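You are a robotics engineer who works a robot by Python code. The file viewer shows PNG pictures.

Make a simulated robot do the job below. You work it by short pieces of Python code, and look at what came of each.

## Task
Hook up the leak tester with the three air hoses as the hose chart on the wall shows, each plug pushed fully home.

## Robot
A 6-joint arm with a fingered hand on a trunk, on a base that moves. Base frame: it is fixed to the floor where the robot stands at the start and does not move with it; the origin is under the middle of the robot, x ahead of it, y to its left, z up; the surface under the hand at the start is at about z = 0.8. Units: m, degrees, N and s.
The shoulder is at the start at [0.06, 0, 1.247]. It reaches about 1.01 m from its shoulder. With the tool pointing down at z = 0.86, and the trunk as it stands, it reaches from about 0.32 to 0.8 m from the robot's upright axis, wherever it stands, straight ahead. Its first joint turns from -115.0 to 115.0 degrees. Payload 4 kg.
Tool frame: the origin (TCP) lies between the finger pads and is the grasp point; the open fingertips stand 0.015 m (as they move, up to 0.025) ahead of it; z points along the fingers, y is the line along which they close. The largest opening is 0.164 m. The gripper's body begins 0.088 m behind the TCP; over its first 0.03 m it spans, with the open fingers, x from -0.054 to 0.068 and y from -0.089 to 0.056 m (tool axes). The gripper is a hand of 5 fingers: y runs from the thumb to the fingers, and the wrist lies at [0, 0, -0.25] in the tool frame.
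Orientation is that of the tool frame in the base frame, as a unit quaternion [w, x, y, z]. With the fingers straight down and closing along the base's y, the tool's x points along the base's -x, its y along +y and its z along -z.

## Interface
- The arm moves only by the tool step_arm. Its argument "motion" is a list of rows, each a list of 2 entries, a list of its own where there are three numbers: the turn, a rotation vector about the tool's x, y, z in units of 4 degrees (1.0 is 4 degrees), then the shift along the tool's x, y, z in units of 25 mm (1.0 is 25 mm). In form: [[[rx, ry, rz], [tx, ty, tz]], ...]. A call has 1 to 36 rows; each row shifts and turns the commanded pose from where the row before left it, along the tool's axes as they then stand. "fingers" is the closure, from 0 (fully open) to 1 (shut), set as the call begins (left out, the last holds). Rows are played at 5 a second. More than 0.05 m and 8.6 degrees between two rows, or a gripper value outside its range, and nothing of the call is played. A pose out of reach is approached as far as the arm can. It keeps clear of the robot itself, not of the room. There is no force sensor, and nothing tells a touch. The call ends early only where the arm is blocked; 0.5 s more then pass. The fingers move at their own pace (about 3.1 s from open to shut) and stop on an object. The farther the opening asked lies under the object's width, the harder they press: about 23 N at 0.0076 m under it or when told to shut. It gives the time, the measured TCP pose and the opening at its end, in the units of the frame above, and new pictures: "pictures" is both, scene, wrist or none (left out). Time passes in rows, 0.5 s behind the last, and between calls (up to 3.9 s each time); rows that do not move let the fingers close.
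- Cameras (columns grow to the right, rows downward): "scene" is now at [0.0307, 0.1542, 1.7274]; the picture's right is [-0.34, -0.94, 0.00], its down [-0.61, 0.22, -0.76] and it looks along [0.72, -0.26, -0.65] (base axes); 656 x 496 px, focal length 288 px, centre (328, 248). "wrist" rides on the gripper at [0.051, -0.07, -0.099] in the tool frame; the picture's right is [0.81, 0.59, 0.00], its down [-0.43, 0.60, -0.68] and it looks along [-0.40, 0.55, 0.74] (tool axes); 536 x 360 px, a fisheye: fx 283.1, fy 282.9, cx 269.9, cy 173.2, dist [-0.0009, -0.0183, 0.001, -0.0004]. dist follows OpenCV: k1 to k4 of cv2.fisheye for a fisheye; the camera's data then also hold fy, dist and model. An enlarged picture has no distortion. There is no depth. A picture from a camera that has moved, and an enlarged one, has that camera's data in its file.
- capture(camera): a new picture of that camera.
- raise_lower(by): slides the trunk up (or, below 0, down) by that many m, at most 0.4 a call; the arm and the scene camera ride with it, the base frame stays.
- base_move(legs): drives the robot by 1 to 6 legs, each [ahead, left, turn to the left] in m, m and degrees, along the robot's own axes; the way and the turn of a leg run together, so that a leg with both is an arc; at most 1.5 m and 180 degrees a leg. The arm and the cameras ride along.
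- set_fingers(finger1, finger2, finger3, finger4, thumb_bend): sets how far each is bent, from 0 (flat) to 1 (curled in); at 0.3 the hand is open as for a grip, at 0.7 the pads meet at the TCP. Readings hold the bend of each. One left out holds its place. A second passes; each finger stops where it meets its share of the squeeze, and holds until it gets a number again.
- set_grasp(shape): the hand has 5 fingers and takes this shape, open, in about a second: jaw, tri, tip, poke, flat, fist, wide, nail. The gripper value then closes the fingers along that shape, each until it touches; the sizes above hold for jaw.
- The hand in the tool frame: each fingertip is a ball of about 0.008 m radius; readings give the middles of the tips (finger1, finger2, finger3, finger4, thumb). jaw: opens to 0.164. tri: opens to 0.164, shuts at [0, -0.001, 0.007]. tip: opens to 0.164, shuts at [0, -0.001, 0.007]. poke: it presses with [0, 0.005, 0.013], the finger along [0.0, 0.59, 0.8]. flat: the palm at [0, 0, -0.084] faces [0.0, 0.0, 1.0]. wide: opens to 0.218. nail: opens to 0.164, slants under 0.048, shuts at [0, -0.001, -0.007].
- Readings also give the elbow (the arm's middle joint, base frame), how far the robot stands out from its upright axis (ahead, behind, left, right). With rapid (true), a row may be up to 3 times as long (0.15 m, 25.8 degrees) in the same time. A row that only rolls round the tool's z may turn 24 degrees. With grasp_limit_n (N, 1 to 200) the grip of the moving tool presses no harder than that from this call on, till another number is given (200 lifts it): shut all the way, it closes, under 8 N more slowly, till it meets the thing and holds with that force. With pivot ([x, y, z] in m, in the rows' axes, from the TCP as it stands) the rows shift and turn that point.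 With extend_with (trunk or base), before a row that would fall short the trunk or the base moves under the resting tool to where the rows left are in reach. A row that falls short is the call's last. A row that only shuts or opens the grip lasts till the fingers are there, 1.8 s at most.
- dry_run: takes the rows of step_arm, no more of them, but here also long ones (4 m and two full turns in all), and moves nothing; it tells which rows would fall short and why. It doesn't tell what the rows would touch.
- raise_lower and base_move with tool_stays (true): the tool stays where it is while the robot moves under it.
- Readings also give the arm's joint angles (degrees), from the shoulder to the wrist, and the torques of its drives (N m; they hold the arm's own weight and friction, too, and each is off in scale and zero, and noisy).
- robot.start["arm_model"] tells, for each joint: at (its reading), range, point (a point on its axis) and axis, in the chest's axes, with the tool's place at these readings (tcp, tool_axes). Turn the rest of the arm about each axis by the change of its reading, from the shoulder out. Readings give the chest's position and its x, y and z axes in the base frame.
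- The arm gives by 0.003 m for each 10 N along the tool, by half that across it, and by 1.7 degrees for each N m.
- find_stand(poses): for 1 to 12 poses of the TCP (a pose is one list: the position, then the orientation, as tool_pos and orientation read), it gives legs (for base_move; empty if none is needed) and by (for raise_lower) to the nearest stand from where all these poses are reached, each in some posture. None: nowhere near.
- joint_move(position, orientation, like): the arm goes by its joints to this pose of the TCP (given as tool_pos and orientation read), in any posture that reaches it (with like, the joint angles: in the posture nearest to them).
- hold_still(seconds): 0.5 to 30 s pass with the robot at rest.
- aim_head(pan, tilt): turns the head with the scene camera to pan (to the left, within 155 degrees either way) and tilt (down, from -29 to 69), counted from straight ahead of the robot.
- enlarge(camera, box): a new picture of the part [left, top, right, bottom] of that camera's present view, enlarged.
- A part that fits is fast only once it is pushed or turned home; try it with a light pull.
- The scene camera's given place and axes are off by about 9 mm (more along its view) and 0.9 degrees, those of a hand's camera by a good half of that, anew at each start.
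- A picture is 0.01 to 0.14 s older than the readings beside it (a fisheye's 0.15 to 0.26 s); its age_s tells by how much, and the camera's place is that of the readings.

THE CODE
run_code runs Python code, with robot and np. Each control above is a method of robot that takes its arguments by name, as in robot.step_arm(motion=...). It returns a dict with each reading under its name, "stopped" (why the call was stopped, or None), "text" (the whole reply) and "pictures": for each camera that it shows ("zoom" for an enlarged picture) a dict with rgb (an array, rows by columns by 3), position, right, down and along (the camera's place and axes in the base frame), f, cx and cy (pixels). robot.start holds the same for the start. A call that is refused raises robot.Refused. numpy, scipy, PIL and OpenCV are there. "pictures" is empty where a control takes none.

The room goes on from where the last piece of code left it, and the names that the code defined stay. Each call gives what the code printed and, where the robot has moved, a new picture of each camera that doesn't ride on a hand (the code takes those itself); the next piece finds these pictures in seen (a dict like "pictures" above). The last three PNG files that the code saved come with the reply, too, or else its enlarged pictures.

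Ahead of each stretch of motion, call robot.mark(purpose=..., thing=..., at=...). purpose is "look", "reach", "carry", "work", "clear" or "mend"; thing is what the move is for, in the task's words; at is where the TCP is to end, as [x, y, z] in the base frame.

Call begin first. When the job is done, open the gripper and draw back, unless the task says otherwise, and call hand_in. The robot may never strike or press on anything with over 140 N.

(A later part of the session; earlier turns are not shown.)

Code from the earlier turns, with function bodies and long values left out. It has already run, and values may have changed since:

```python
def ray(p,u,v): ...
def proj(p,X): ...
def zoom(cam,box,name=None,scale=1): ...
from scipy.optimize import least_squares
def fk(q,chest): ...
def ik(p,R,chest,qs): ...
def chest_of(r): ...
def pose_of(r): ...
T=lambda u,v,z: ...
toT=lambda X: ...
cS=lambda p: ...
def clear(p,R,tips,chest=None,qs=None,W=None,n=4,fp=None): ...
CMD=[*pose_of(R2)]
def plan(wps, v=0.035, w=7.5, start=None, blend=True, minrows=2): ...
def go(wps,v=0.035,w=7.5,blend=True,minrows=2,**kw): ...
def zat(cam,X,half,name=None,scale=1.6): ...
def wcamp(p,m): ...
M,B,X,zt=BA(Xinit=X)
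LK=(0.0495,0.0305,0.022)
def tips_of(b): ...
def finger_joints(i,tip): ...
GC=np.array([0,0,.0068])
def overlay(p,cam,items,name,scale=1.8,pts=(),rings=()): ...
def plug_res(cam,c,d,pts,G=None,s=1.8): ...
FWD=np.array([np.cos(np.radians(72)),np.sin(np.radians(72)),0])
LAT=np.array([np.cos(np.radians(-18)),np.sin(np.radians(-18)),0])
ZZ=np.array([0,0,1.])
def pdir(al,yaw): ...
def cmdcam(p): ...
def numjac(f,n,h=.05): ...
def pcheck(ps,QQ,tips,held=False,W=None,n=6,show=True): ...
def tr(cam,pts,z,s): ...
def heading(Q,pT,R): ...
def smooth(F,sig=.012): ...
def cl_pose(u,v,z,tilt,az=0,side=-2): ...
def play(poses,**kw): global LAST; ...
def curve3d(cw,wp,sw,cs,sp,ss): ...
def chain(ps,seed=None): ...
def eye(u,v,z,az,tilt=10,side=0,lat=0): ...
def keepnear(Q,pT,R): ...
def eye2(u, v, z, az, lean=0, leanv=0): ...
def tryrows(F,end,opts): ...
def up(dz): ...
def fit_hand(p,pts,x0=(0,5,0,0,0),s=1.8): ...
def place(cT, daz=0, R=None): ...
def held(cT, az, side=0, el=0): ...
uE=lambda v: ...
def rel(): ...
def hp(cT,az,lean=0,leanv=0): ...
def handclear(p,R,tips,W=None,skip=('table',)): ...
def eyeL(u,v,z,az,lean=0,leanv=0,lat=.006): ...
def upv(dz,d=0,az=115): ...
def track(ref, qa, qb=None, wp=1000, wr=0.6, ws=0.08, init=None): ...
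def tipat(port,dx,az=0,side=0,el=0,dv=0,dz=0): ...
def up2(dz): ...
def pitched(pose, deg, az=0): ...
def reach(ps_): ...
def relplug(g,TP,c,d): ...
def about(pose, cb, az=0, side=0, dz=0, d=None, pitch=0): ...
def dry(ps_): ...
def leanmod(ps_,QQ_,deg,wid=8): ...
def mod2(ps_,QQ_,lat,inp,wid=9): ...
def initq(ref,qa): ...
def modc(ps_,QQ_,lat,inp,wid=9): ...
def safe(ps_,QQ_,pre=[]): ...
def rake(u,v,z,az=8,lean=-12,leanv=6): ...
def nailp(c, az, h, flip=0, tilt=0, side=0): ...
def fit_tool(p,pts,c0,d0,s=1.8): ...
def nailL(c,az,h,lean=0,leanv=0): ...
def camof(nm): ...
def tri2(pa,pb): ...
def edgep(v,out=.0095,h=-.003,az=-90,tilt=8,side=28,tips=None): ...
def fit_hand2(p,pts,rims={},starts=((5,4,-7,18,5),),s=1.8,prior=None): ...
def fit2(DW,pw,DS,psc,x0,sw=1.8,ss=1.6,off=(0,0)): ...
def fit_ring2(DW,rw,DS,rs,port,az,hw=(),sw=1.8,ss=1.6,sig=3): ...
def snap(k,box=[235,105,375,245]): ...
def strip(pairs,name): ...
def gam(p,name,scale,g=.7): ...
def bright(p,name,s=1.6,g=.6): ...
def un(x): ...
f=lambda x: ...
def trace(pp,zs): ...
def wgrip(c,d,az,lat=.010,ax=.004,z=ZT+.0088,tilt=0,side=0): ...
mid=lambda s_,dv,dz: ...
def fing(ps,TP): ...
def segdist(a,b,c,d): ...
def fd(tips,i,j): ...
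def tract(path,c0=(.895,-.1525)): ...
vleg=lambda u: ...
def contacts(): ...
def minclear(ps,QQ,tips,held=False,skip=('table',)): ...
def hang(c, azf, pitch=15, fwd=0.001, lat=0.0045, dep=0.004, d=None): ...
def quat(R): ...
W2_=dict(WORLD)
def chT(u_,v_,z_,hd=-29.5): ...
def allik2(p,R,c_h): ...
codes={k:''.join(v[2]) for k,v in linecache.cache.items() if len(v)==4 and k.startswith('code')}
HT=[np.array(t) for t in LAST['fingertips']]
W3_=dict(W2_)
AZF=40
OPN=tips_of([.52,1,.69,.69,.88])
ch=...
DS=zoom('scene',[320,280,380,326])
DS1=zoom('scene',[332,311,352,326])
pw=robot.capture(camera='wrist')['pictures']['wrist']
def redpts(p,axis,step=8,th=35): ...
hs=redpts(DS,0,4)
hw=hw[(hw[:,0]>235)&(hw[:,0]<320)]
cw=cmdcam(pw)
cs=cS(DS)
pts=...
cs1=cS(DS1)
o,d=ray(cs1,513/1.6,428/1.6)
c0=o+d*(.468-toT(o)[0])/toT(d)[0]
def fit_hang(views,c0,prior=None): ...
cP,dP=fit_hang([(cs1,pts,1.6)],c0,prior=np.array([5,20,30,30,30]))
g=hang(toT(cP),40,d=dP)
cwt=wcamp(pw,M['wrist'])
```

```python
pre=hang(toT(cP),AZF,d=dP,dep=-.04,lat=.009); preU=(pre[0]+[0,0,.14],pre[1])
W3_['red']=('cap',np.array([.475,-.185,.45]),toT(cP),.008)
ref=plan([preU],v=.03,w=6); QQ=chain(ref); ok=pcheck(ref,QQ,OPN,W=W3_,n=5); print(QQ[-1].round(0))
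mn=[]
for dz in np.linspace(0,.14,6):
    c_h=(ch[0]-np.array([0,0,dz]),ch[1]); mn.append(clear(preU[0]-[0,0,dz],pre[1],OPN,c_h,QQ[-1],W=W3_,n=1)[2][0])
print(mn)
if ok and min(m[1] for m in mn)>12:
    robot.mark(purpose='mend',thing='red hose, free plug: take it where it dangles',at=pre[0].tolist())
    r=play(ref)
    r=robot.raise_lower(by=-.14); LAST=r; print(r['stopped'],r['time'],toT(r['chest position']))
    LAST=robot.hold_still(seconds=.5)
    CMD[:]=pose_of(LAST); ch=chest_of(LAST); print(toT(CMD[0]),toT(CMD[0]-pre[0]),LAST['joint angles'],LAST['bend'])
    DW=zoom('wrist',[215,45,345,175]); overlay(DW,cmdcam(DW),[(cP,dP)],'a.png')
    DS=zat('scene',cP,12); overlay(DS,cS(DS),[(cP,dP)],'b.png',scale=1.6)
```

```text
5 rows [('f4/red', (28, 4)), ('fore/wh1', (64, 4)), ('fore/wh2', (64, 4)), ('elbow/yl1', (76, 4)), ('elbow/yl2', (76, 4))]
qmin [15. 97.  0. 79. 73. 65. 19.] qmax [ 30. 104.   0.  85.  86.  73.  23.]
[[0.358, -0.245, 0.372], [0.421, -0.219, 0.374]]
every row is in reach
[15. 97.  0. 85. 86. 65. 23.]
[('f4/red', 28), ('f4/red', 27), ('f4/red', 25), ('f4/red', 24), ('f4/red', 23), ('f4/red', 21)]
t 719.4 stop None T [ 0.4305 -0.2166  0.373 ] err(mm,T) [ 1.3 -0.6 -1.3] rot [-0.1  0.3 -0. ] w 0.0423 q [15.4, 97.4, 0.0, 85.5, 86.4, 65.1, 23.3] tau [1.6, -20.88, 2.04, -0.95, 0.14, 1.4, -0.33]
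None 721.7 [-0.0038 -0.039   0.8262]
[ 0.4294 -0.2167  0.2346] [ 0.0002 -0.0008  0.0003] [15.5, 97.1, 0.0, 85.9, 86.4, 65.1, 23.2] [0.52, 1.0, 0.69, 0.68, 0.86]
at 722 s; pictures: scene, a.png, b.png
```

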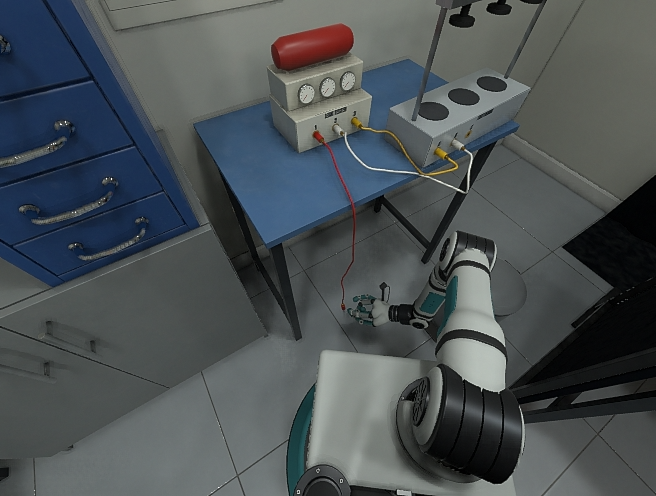

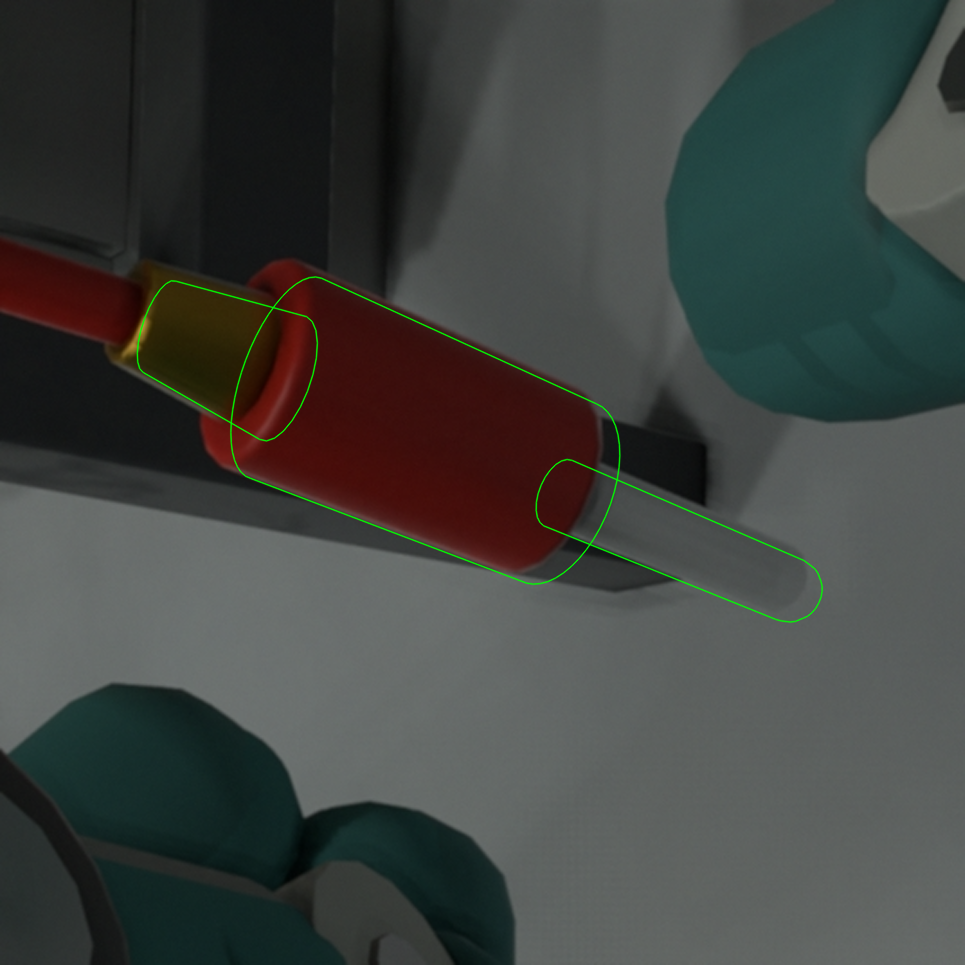

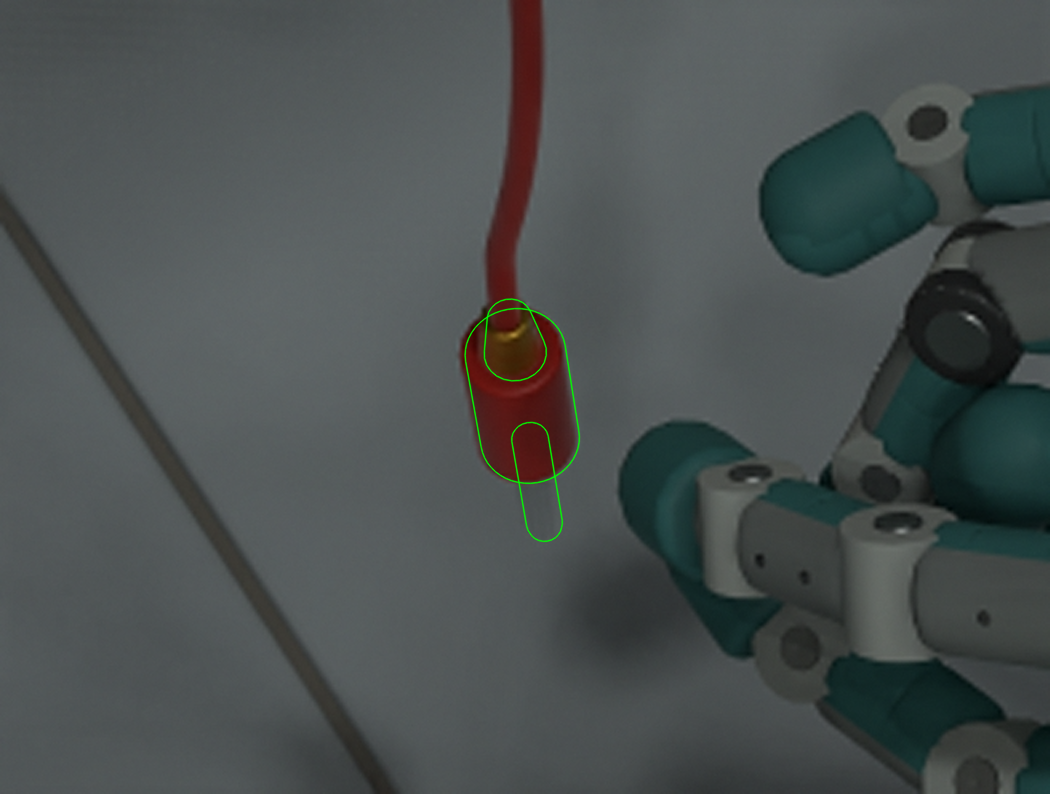

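```python
pw_=dict(bar=[(292,259),(265,268),(340,281),(450,332),(560,385),(598,412),(602,450),(585,510),(552,558),(518,571),(400,529),(300,492),(222,463),(202,430)],pin=[(640,480),(720,515),(795,549),(808,578),(795,603),(772,610),(700,582),(620,553)],fer=[(150,263),(200,275),(250,288),(108,352),(150,380),(195,405)])
ps_=dict(bar=[(461,355),(467,400),(476,450),(497,476),(526,484),(558,472),(575,440),(568,390),(561,345),(472,322)])
cP,dP=fit_hang([(cmdcam(DW),pw_,1.8),(cS(DS),ps_,1.6)],cP); print(toT(cP),toT(dP))
cP1,dP1=fit_hang([(cmdcam(DW),pw_,1.8)],cP); print(toT(cP1),toT(dP1))
overlay(DW,cmdcam(DW),[(cP,dP)],'a.png')
overlay(DS,cS(DS),[(cP,dP)],'b.png',scale=1.6,pts=[CMD[0]+CMD[1]@np.array(t) for t in LAST['fingertips']])
print(LAST['fingertips'])
for k in sorted(codes,key=lambda s:int(s[4:]))[-75:-14]:
    if 'set_fingers' in codes[k] and ('.66' in codes[k]): print('---',k); print(codes[k][:900])
```

```text
du,dv,dz,tu,tv [ 0.8  0.4  1.8 -9.9 -3.9] sd [0.1 0.1 0.2 0.2 0.4] maxres 5.8
[ 0.467  -0.1944  0.2147] [-0.1701 -0.0665 -0.9832]
du,dv,dz,tu,tv [-0.7 -2.3  1.8 -9.4 -2.8] sd [0.2 0.5 0.4 0.2 0.4] maxres 3.0
[ 0.4662 -0.1967  0.2165] [-0.1618 -0.0483 -0.9856]
[[0.0426, -0.0138, 0.0071], [-0.0134, -0.0164, -0.0499], [-0.0054, 0.0085, 0.0073], [-0.011, -0.0044, 0.0089], [-0.0001, 0.0158, -0.0175]]
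--- code392
g=wgrip(cWb,dWb,AZW,lat=.0095,ax=.0038,z=ZT+.0074)
r=play([g]); print(force(r,r0),r['fingertips'])
LAST=robot.set_fingers(finger1=.662); print(LAST['bend'],LAST['fingertips'])
LAST=robot.hold_still(seconds=.5); print(LAST['bend'],LAST['fingertips']); report(LAST); print(force(LAST,r0))
D1=zoom('wrist',[205,85,365,245],'a.png',1.8)

--- code404
r0=play([pin_pose(PB3,s0,dz=-.0017,dv=.0003,az=AZH,tilt=22,side=0)])
LAST=robot.set_fingers(finger1=.72,finger3=.72); print(LAST['bend'],LAST['fingertips']); report(LAST); print(force(LAST,r0))
D2=zoom('wrist',[235,105,375,245],'b.png',1.8)
robot.mark(purpose='work',thing='white plug: push home in test head port B',at=pin_pose(PB3,.0225,az=AZH,tilt=22,side=0)[0].tolist())
homeB=[(T(*PB3)+dirT(AZH)*(.0302-TIPL),dirT(AZH))]
if LAST['bend'][0]>.665 and LAST['bend'][2]>.665:
    ps=[pin_pose(PB3,s_,dz=dz_,dv=-.0002,az=AZH,tilt=22,side=0) for s_,dz_ in zip(np.linspace(s0-.002,.026,12),np.linspace(-.0012,.0017,12))]
    r=play(ps); print(r['bend'],r['fingertips'],force(r,r0))
    DW=zoom('wrist',[235,105,375,245],'a.png',1.8)
    DS=zat('scene',T(*PB3)-dirT(AZH)*.015,12); bright(DS,'c.png')

--- code440
gE=edgep(toT(cF)[1]+.0015,out=.0075,h=-.002,tips=TPc); r0=LAST
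r=go([gE],v=.007); print(force(r,r0))
LAST=robot.set_fingers(finger1=.662); print(LAST['bend'],LAST['fingertips'])
LAST=robot.hold_still(seconds=.7); print(LAST['bend'],LAST['fingertips']); report(LAST); print(force(LAST,r0))
D1=zoom('wrist',[205,85,365,245],'a.png',1.8)
at 722 s; pictures: a.png, b.png
```

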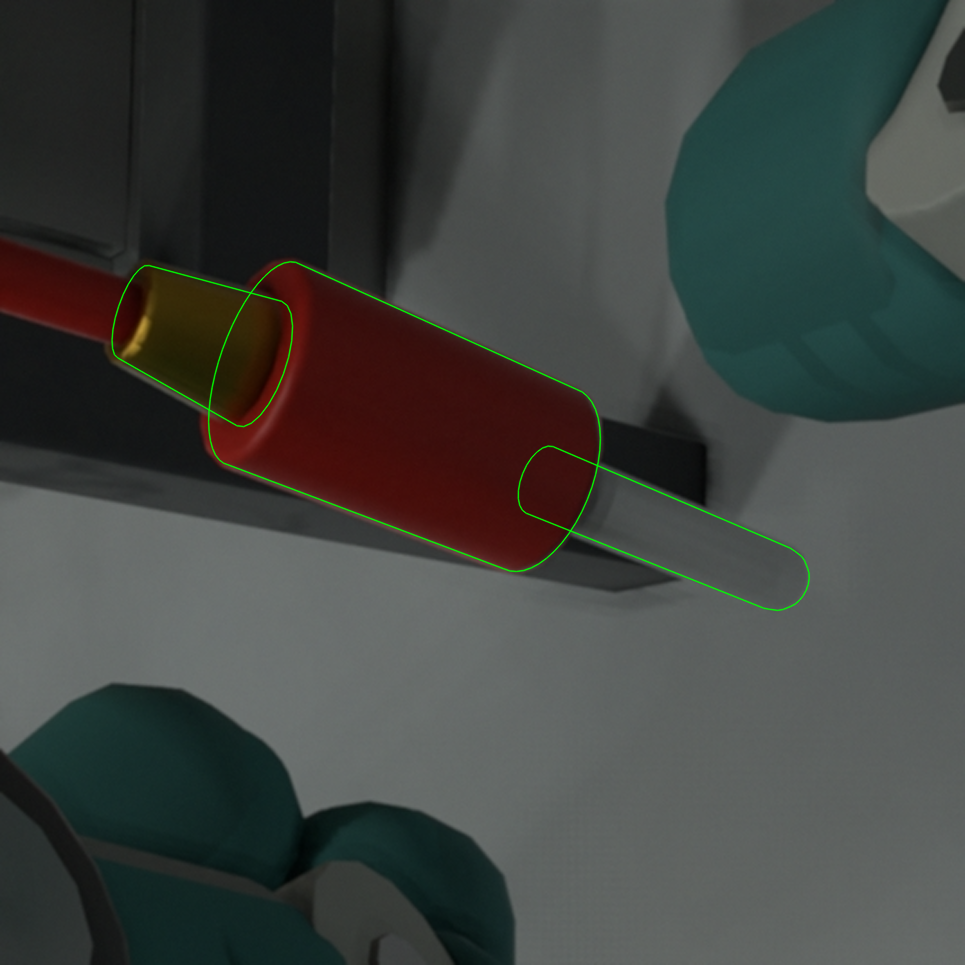

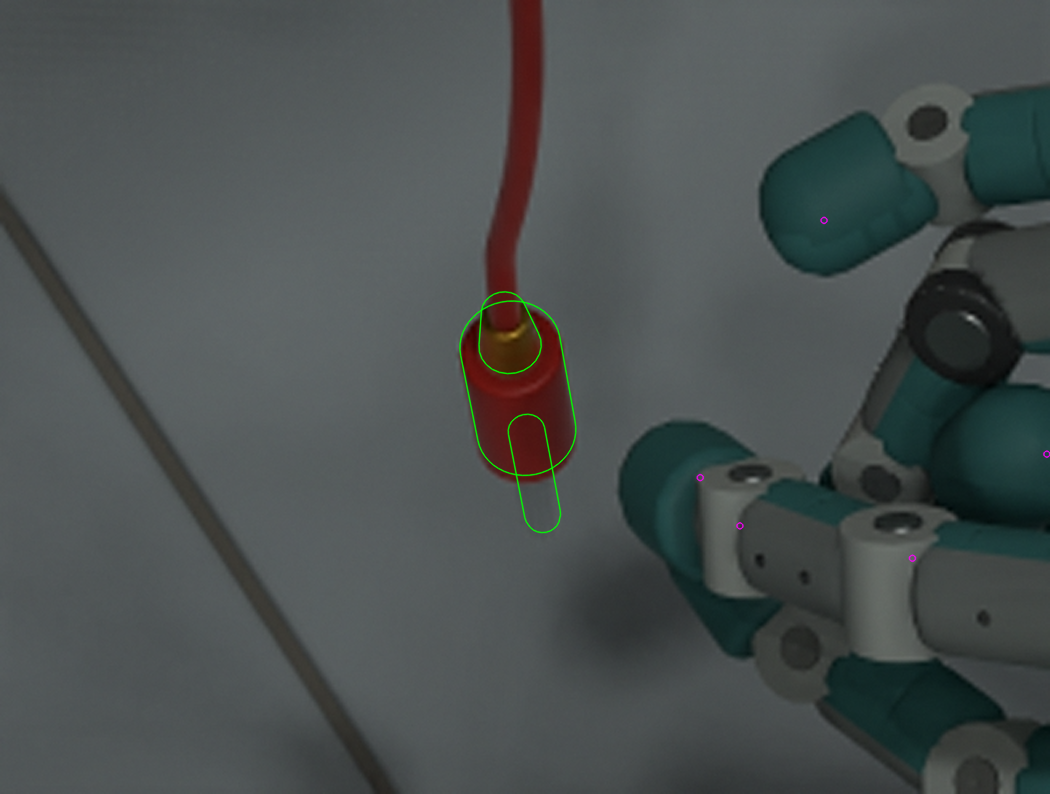

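```python
cP,dP=cP1,dP1
g=hang(toT(cP),AZF,d=dP,dep=.003,lat=.012,fwd=.0005); mid=hang(toT(cP),AZF,d=dP,dep=-.02,lat=.015,fwd=.0005)
ref=plan([mid,g],v=.008,w=3); QQ=chain(ref); print(len(ref),QQ[-1].round(0),dry(ref))
robot.mark(purpose='reach',thing='red hose, free plug',at=g[0].tolist())
r=play(ref+[ref[-1]])
LAST=robot.set_fingers(finger1=.575); print(LAST['bend'],LAST['fingertips'])
cH=CMD[1].T@(cP-CMD[0]); dH=CMD[1].T@dP
D1=zoom('wrist',[205,85,365,245]); overlay(D1,wcamp(D1,M['wrist']),[(cH,dH)],'a.png')
DS=zat('scene',cP,12); overlay(DS,cS(DS),[(cP,dP)],'b.png',scale=1.6)
```

```text
8 [ 10. 100.   0.  83.  92.  66.  24.] every row is in reach
t 724.5 stop None T [ 0.4565 -0.1885  0.2182] err(mm,T) [ 0.1  1.  -1.9] rot [ 0.1 -0.2  0.1] w 0.042 q [9.7, 100.2, 0.0, 82.6, 92.0, 66.4, 23.3] tau [1.3, -21.45, 2.05, -1.27, 0.08, 1.32, -0.32]
[0.57, 1.0, 0.69, 0.68, 0.88] [[0.0333, -0.0114, 0.0065], [-0.0129, -0.0173, -0.0491], [-0.0054, 0.0085, 0.0073], [-0.011, -0.0044, 0.0089], [-0.0002, 0.0172, -0.0175]]
at 726 s; pictures: scene, a.png, b.png
```

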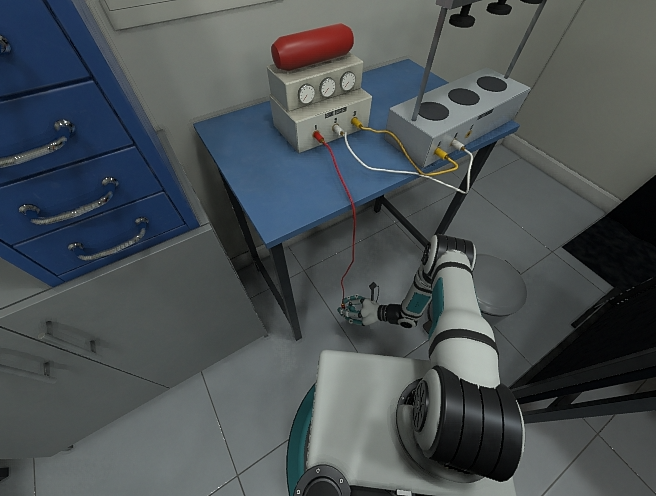

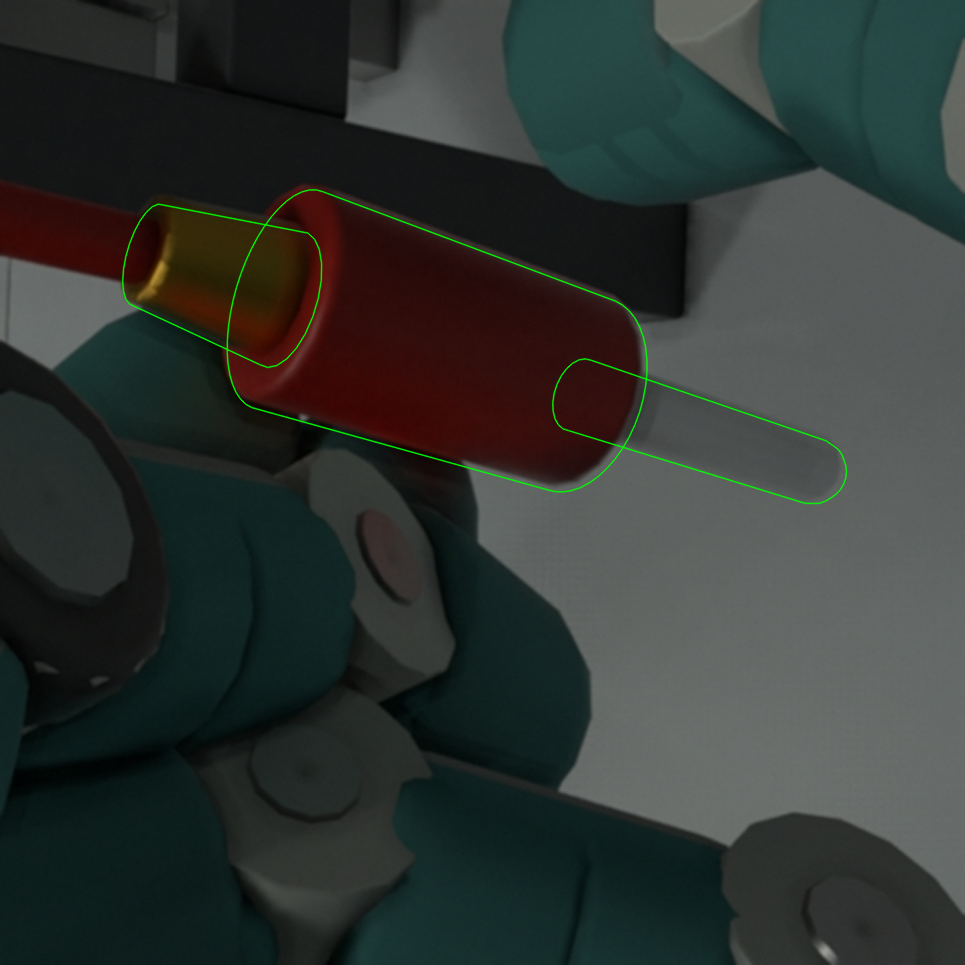

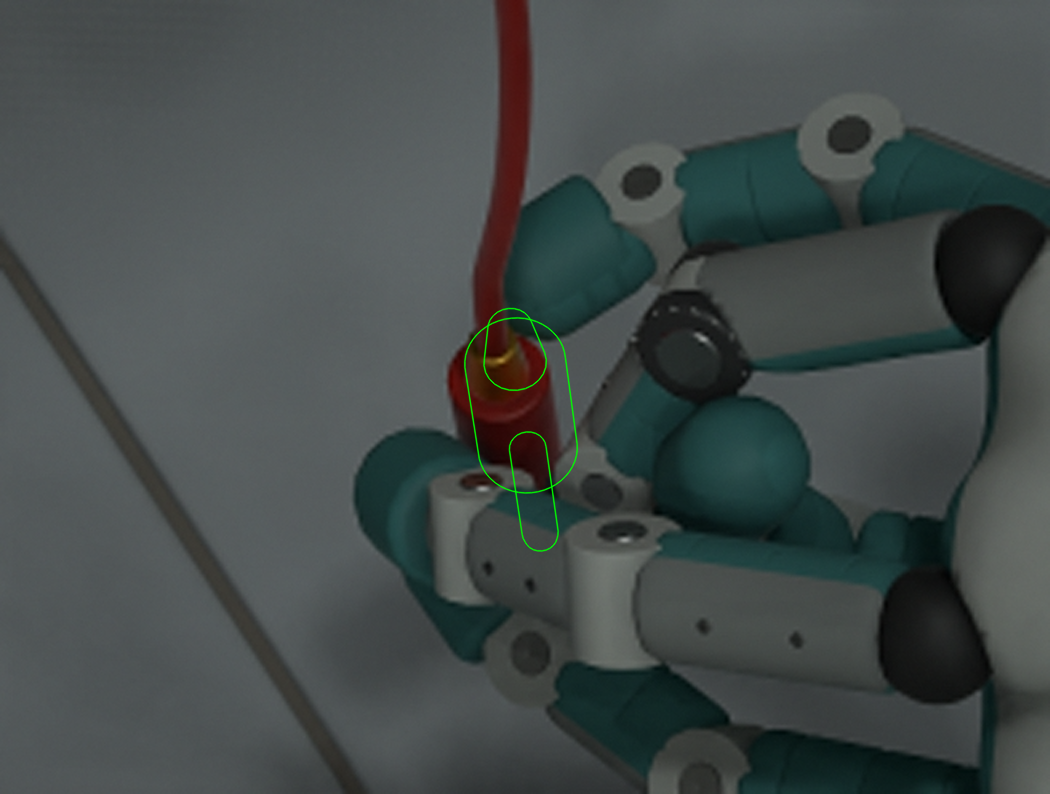

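```python
g=hang(toT(cP),AZF,d=dP,dep=.0032,lat=.009,fwd=.0005)
r=go([g],v=.002)
LAST=robot.set_fingers(finger1=.662); print(LAST['bend'],LAST['fingertips'])
LAST=robot.hold_still(seconds=.7); print(LAST['bend'],LAST['fingertips'])
cH=GC+FWD*.0005+LAT*.0045-ZZ*.0032; dH=pdir(15,4)
D1=zoom('wrist',[205,85,365,245]); overlay(D1,wcamp(D1,M['wrist']),[(cH,dH)],'a.png')
DS=zat('scene',cP,12); overlay(DS,cS(DS),[(CMD[0]+CMD[1]@cH,CMD[1]@dH)],'b.png',scale=1.6)
```

```text
t 726.6 stop None T [ 0.4601 -0.1913  0.2184] err(mm,T) [ 1.7  0.5 -1.2] rot [ 0.1 -0.2  0.1] w 0.0338 q [9.7, 100.3, 0.0, 81.9, 91.8, 66.4, 23.9] tau [1.01, -21.2, 2.09, -1.61, 0.04, 1.33, -0.25]
[0.65, 1.0, 0.69, 0.68, 0.86] [[0.0163, -0.0044, 0.0072], [-0.0132, -0.0172, -0.0501], [-0.0054, 0.0085, 0.0073], [-0.011, -0.0044, 0.0089], [-0.0002, 0.0157, -0.0172]]
[0.67, 1.0, 0.69, 0.68, 0.87] [[0.0137, -0.005, 0.0053], [-0.0132, -0.0172, -0.0501], [-0.0054, 0.0085, 0.0073], [-0.011, -0.0044, 0.0089], [-0.0002, 0.0166, -0.0185]]
at 730 s; pictures: scene, a.png, b.png
```

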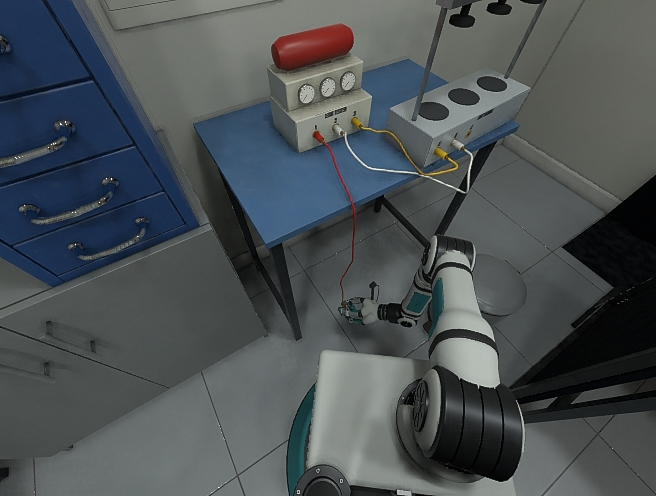

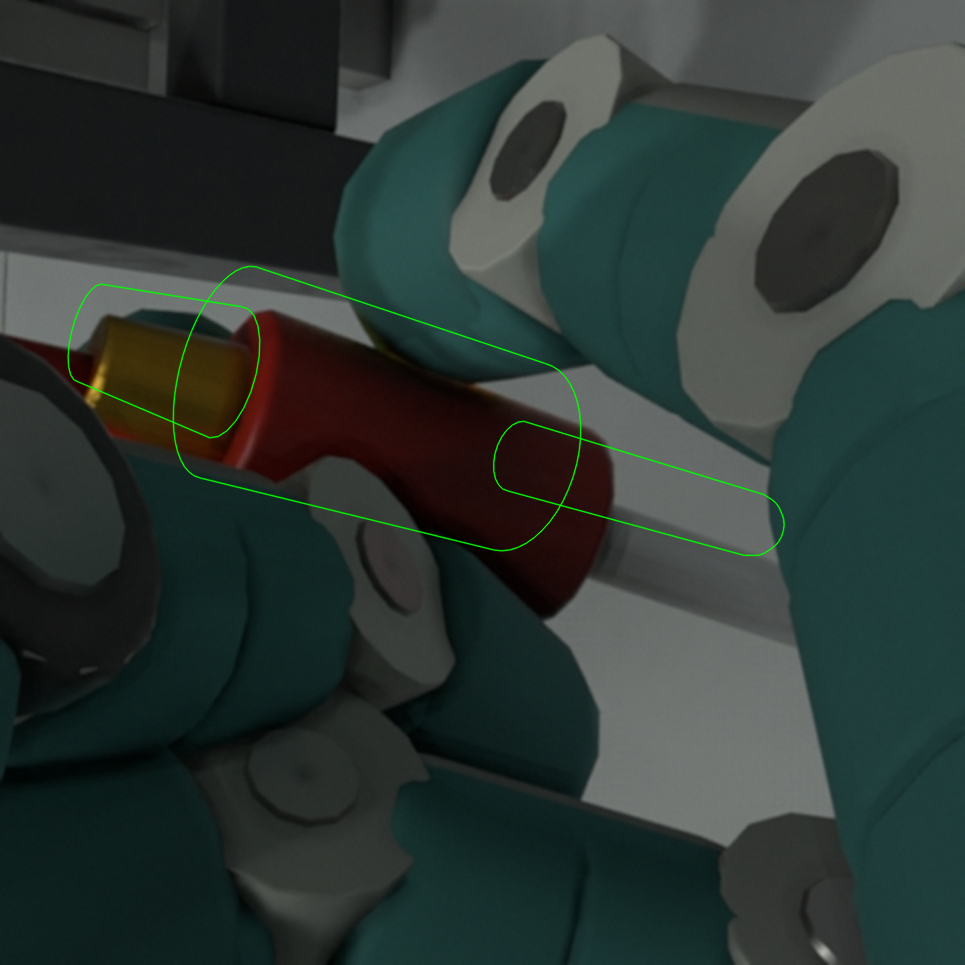

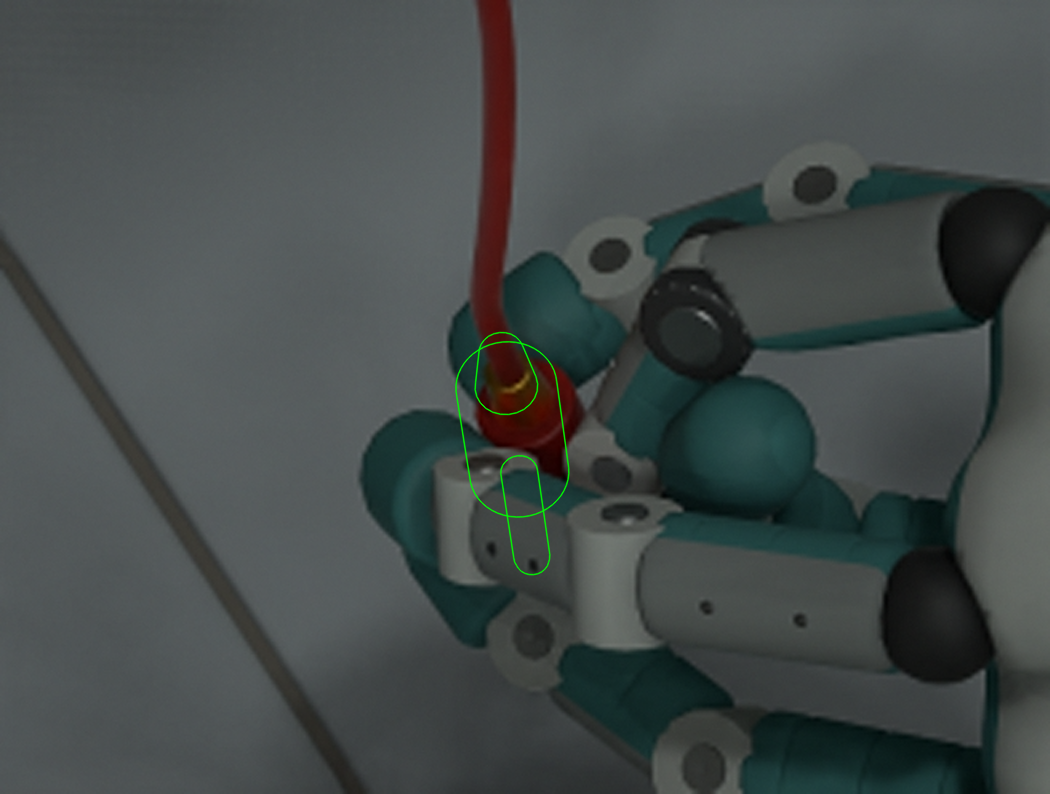

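```python
pts=dict(bar=[(268,312),(245,322),(320,333),(370,352),(490,395),(560,423),(598,441),(612,475),(607,530),(585,585),(555,614)],pin=[(625,508),(700,535),(765,560),(610,588),(700,617),(785,642)],fer=[(112,317),(170,331),(230,344),(92,360)])
cH,dH,cam=fit_hand2(D1,pts,dict(fbase=[(248,390),(232,440)]),starts=[(1,4,-8,10,4),(1,4,-6,0,0)]); rel(); contacts(); overlay(D1,cam,[(cH,dH)],'a.png')
print(LK)
for b in(.88,.86,.84,.82,.80,.78):
    t=tips_of([.66,1,.69,.69,b])[4]; J=finger_joints(4,t); print(b,[np.round([j@FWD,j@LAT,j[2]],4).tolist() for j in J[1:]])
for i in(0,2,3,4):
    J=finger_joints(i,LAST['fingertips'][i]); print(i,[np.round([j@FWD,j@LAT,j[2]],4).tolist() for j in J[1:]])
```

```text
[ 2.   4.9 -9.1  1.  10.8] cost 19.4
[ 2.1  4.9 -9.1  1.  10.8] cost 19.4
maxres 5.3
0 axial -0.6 lat 9.8 out 7.6 dist 12.6
2 axial 2.1 lat -13.0 out 9.6 dist 16.3
3 axial -11.9 lat -11.7 out 11.4 dist 16.5
4 axial 11.3 lat -12.3 out -16.4 dist 20.7
0 [(26.9, 1.0, 2.5), (12.6, 1.0, -0.6)]
2 [(27.2, 1.0, 7.7), (16.3, 1.0, 2.1)]
3 [(23.3, 1.0, -21.4), (15.8, 0.8, -13.8)]
4 [(19.9, 1.0, -7.8), (19.4, 0.35, -1.1)]
(0.0495, 0.0305, 0.022)
0.88 [[-0.0339, 0.011, -0.0366], [-0.0075, 0.0024, -0.0238], [0.0134, -0.0043, -0.0244]]
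0.86 [[-0.0349, 0.0114, -0.0364], [-0.0093, 0.003, -0.0221], [0.0116, -0.0038, -0.0213]]
0.84 [[-0.0358, 0.0116, -0.0362], [-0.0109, 0.0036, -0.0205], [0.0099, -0.0032, -0.0181]]
0.82 [[-0.0365, 0.0119, -0.0361], [-0.0125, 0.0041, -0.019], [0.0081, -0.0026, -0.015]]
0.8 [[-0.0376, 0.0122, -0.0359], [-0.0147, 0.0048, -0.0172], [0.0055, -0.0018, -0.0114]]
0.78 [[-0.0384, 0.0125, -0.0358], [-0.0167, 0.0054, -0.0156], [0.0029, -0.0009, -0.0078]]
0 [[0.0, 0.0468, -0.0355], [-0.0003, 0.0308, -0.0095], [-0.0005, 0.0146, 0.0053]]
2 [[0.0233, -0.0318, -0.0359], [0.0146, -0.0195, -0.0094], [0.0064, -0.0078, 0.0073]]
3 [[-0.0228, -0.0311, -0.0361], [-0.015, -0.0198, -0.0089], [-0.0076, -0.0091, 0.0089]]
4 [[-0.0298, 0.0096, -0.0377], [-0.0049, 0.0014, -0.0222], [0.0157, -0.0053, -0.0185]]
at 730 s; pictures: a.png
```

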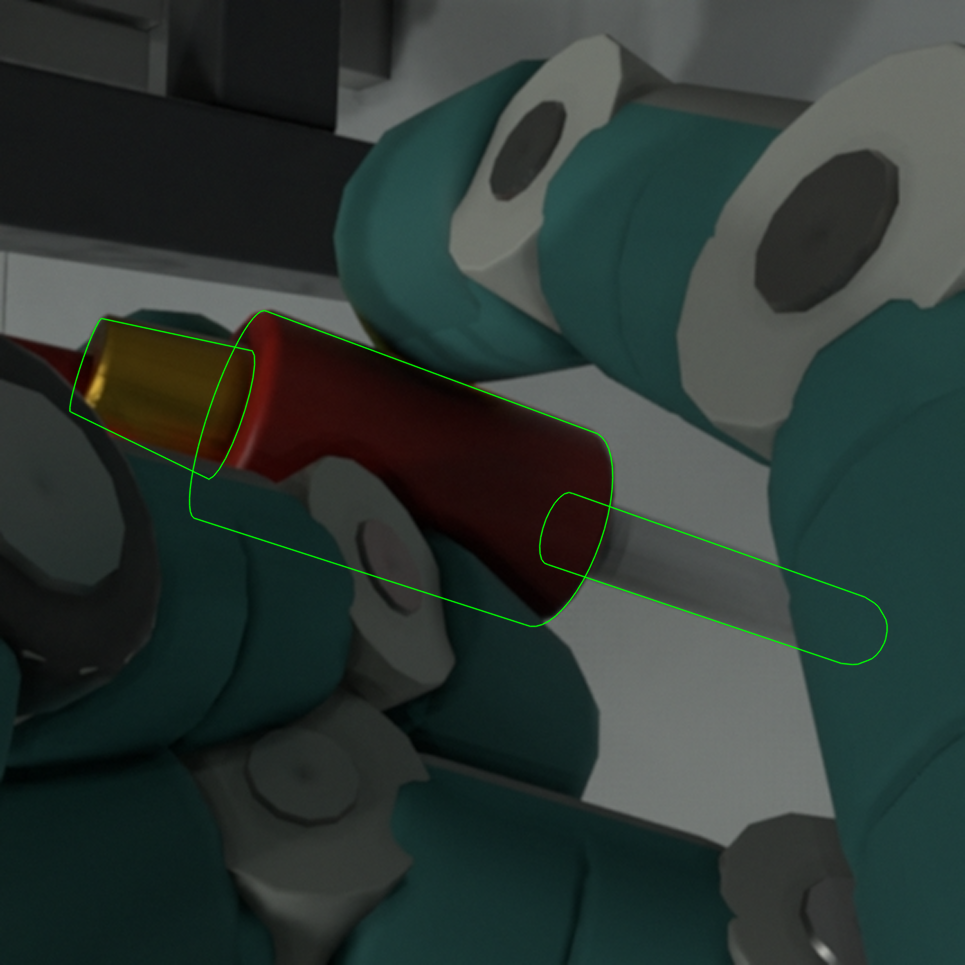

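```python
robot.mark(purpose='reach',thing='red hose, free plug: firm the grip',at=CMD[0].tolist())
LAST=robot.set_fingers(thumb_bend=.83); print(LAST['bend'],LAST['fingertips'])
LAST=robot.hold_still(seconds=.5); print(LAST['bend'],LAST['fingertips'])
D1=zoom('wrist',[205,85,365,245]); overlay(D1,wcamp(D1,M['wrist']),[(cH,dH)],'a.png')
DS=zat('scene',cP,12); overlay(DS,cS(DS),[(CMD[0]+CMD[1]@cH,CMD[1]@dH)],'b.png',scale=1.6); rel(); contacts()
```

```text
[0.68, 1.0, 0.68, 0.68, 0.86] [[0.0147, -0.0049, 0.0044], [-0.0116, -0.0165, -0.0481], [-0.0068, 0.0092, 0.0079], [-0.011, -0.0044, 0.0089], [0.0002, 0.015, -0.0192]]
[0.65, 1.0, 0.68, 0.68, 0.85] [[0.017, -0.0068, 0.0083], [-0.0122, -0.0176, -0.0469], [-0.0068, 0.0092, 0.0079], [-0.011, -0.0044, 0.0089], [0.0003, 0.0134, -0.0156]]
0 axial -0.5 lat 13.5 out 10.6 dist 17.4
2 axial 2.0 lat -14.6 out 10.2 dist 17.9
3 axial -11.9 lat -11.7 out 11.4 dist 16.5
4 axial 8.7 lat -10.4 out -13.4 dist 17.1
0 [(28.4, 1.0, 2.5), (17.4, 1.0, -0.5)]
2 [(28.3, 1.0, 7.7), (17.9, 1.0, 2.0)]
3 [(23.3, 1.0, -21.4), (15.8, 0.8, -13.8)]
4 [(17.8, 1.0, -10.2), (16.5, 0.6, 1.2)]
at 732 s; pictures: scene, a.png, b.png
```

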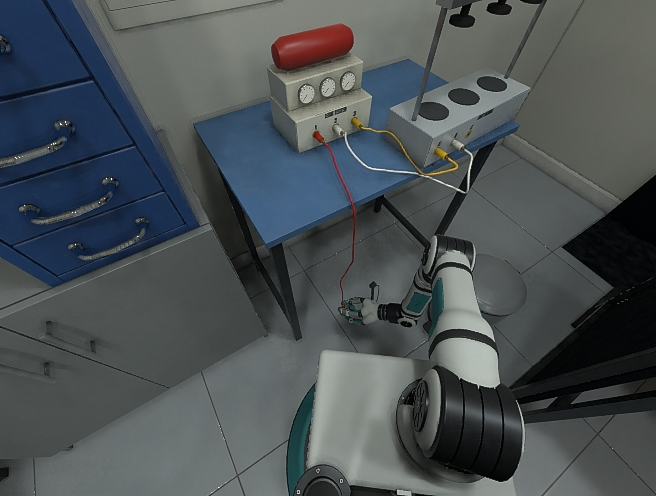

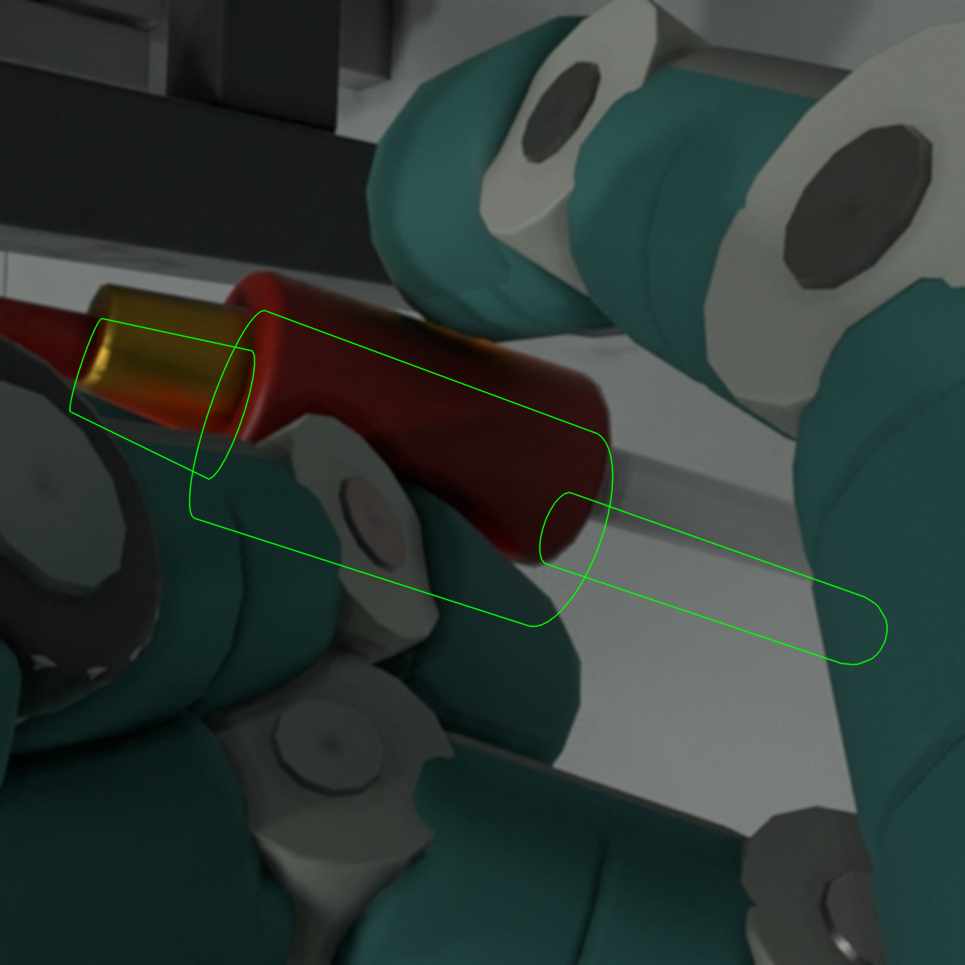

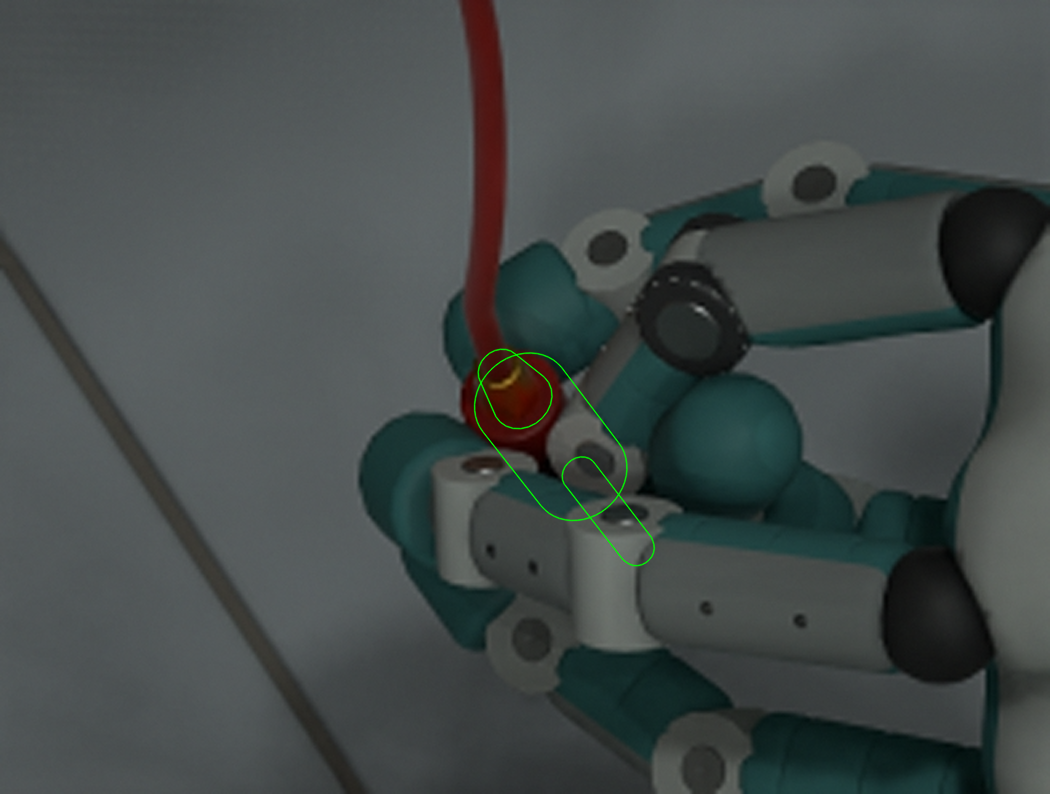

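```python
pts=dict(bar=[(268,271),(243,280),(226,300),(320,288),(380,308),(520,353),(585,374),(604,400),(609,450),(598,500),(570,545),(537,565),(505,553)],pin=[(620,449),(700,476),(785,504),(600,521),(700,550),(800,578)],fer=[(108,284),(170,294),(225,303),(92,308),(82,385),(150,410),(200,424)])
cH,dH,cam=fit_hand2(D1,pts,dict(fbase=[(252,345),(240,400)]),starts=[(1,4,-5,5,8),(1,4,-6,0,0)]); rel(); contacts(); overlay(D1,cam,[(cH,dH)],'a.png')
overlay(DS,cS(DS),[(CMD[0]+CMD[1]@cH,CMD[1]@dH)],'b.png',scale=1.6)
```

```text
[ 1.1  6.3 -5.4  6.3 10.4] cost 15.9
[ 1.1  6.3 -5.4  6.3 10.4] cost 15.9
maxres 4.2
0 axial 0.7 lat 11.9 out 6.8 dist 14.0
2 axial 3.3 lat -16.2 out 6.2 dist 17.5
3 axial -10.4 lat -13.5 out 8.6 dist 16.1
4 axial 7.8 lat -11.5 out -17.8 dist 21.6
0 [(28.1, 1.0, 2.1), (14.0, 1.0, 0.7)]
2 [(31.1, 1.0, 7.5), (17.5, 1.0, 3.3)]
3 [(25.4, 1.0, -21.5), (16.1, 0.95, -11.0)]
4 [(20.7, 1.0, -11.5), (20.4, 0.3, -5.7)]
at 732 s; pictures: a.png, b.png
```

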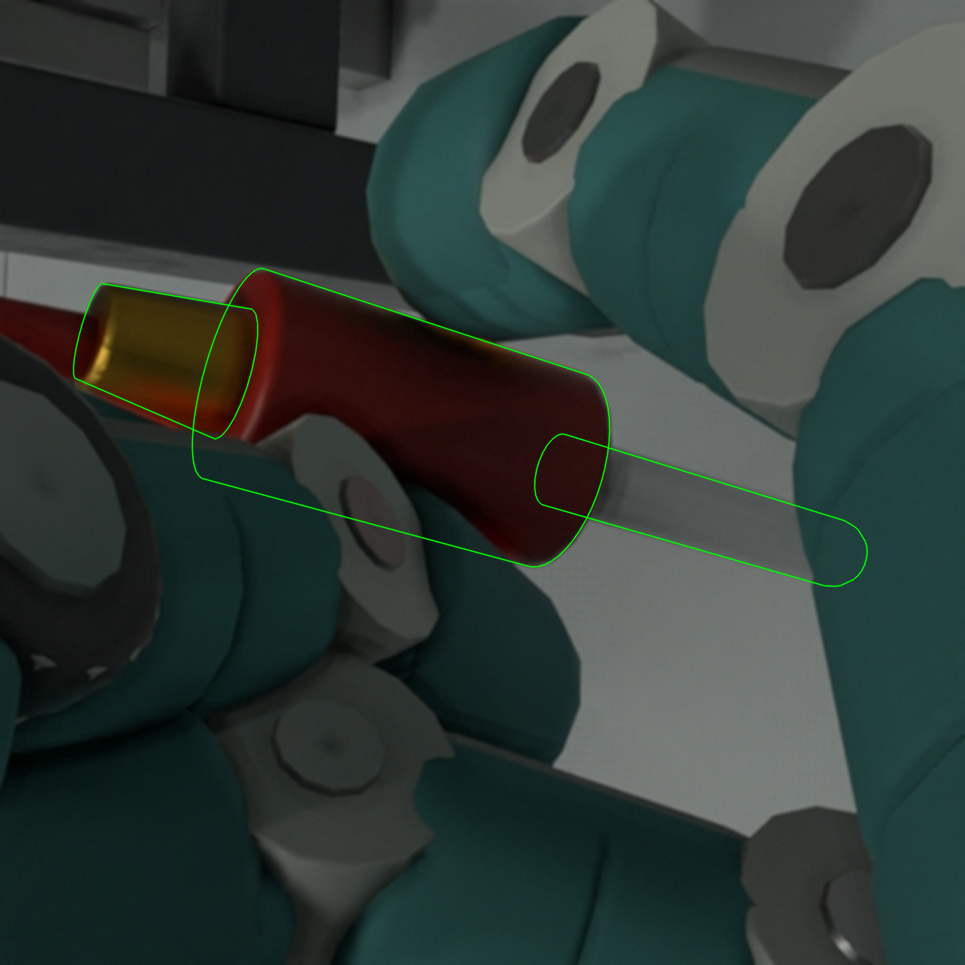

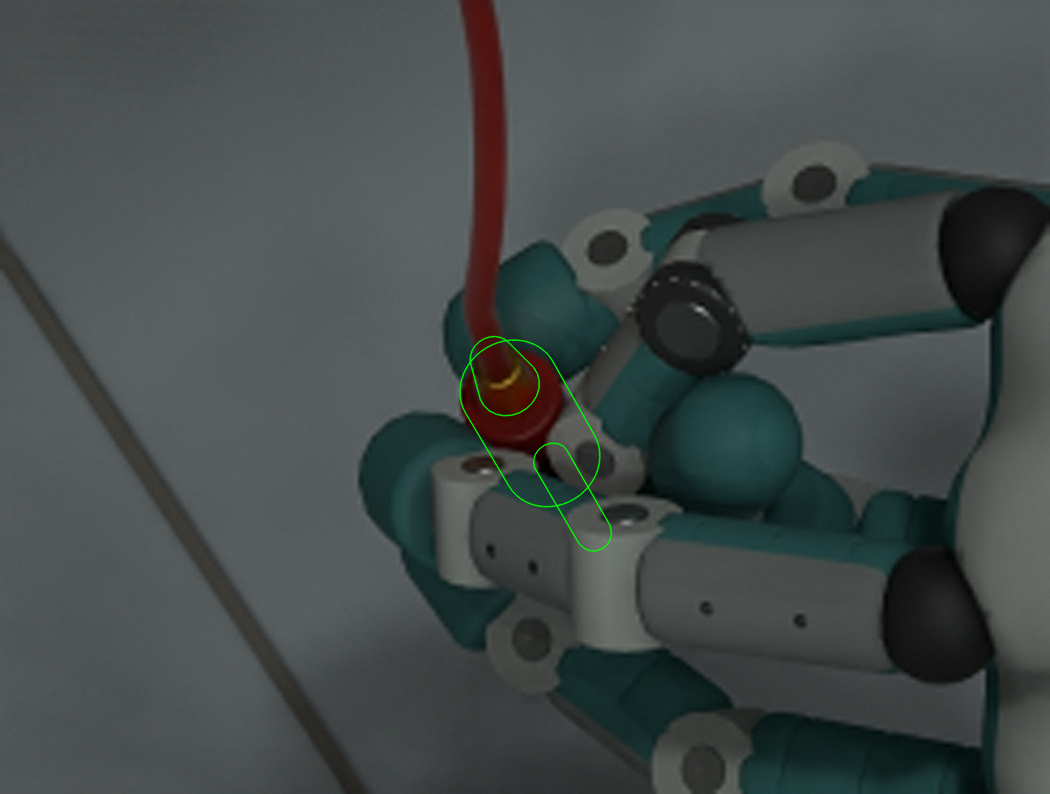

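```python
LAST=robot.hold_still(seconds=.5); print(LAST['bend'],LAST['fingertips'],LAST['gripper_width'])
D2=zoom('wrist',[205,85,365,245]); overlay(D2,wcamp(D2,M['wrist']),[(cH,dH)],'a.png')
print(toT(CMD[0]+CMD[1]@cH),toT(CMD[1]@dH))
```

```text
[0.67, 1.0, 0.68, 0.68, 0.84] [[0.0148, -0.0042, 0.0049], [-0.0126, -0.0173, -0.0482], [-0.0068, 0.0092, 0.0079], [-0.011, -0.0044, 0.0089], [0.0001, 0.0145, -0.0168]] 0.0167
[ 0.4628 -0.196   0.2173] [-0.2021 -0.2279 -0.9525]
at 733 s; pictures: scene, a.png
```

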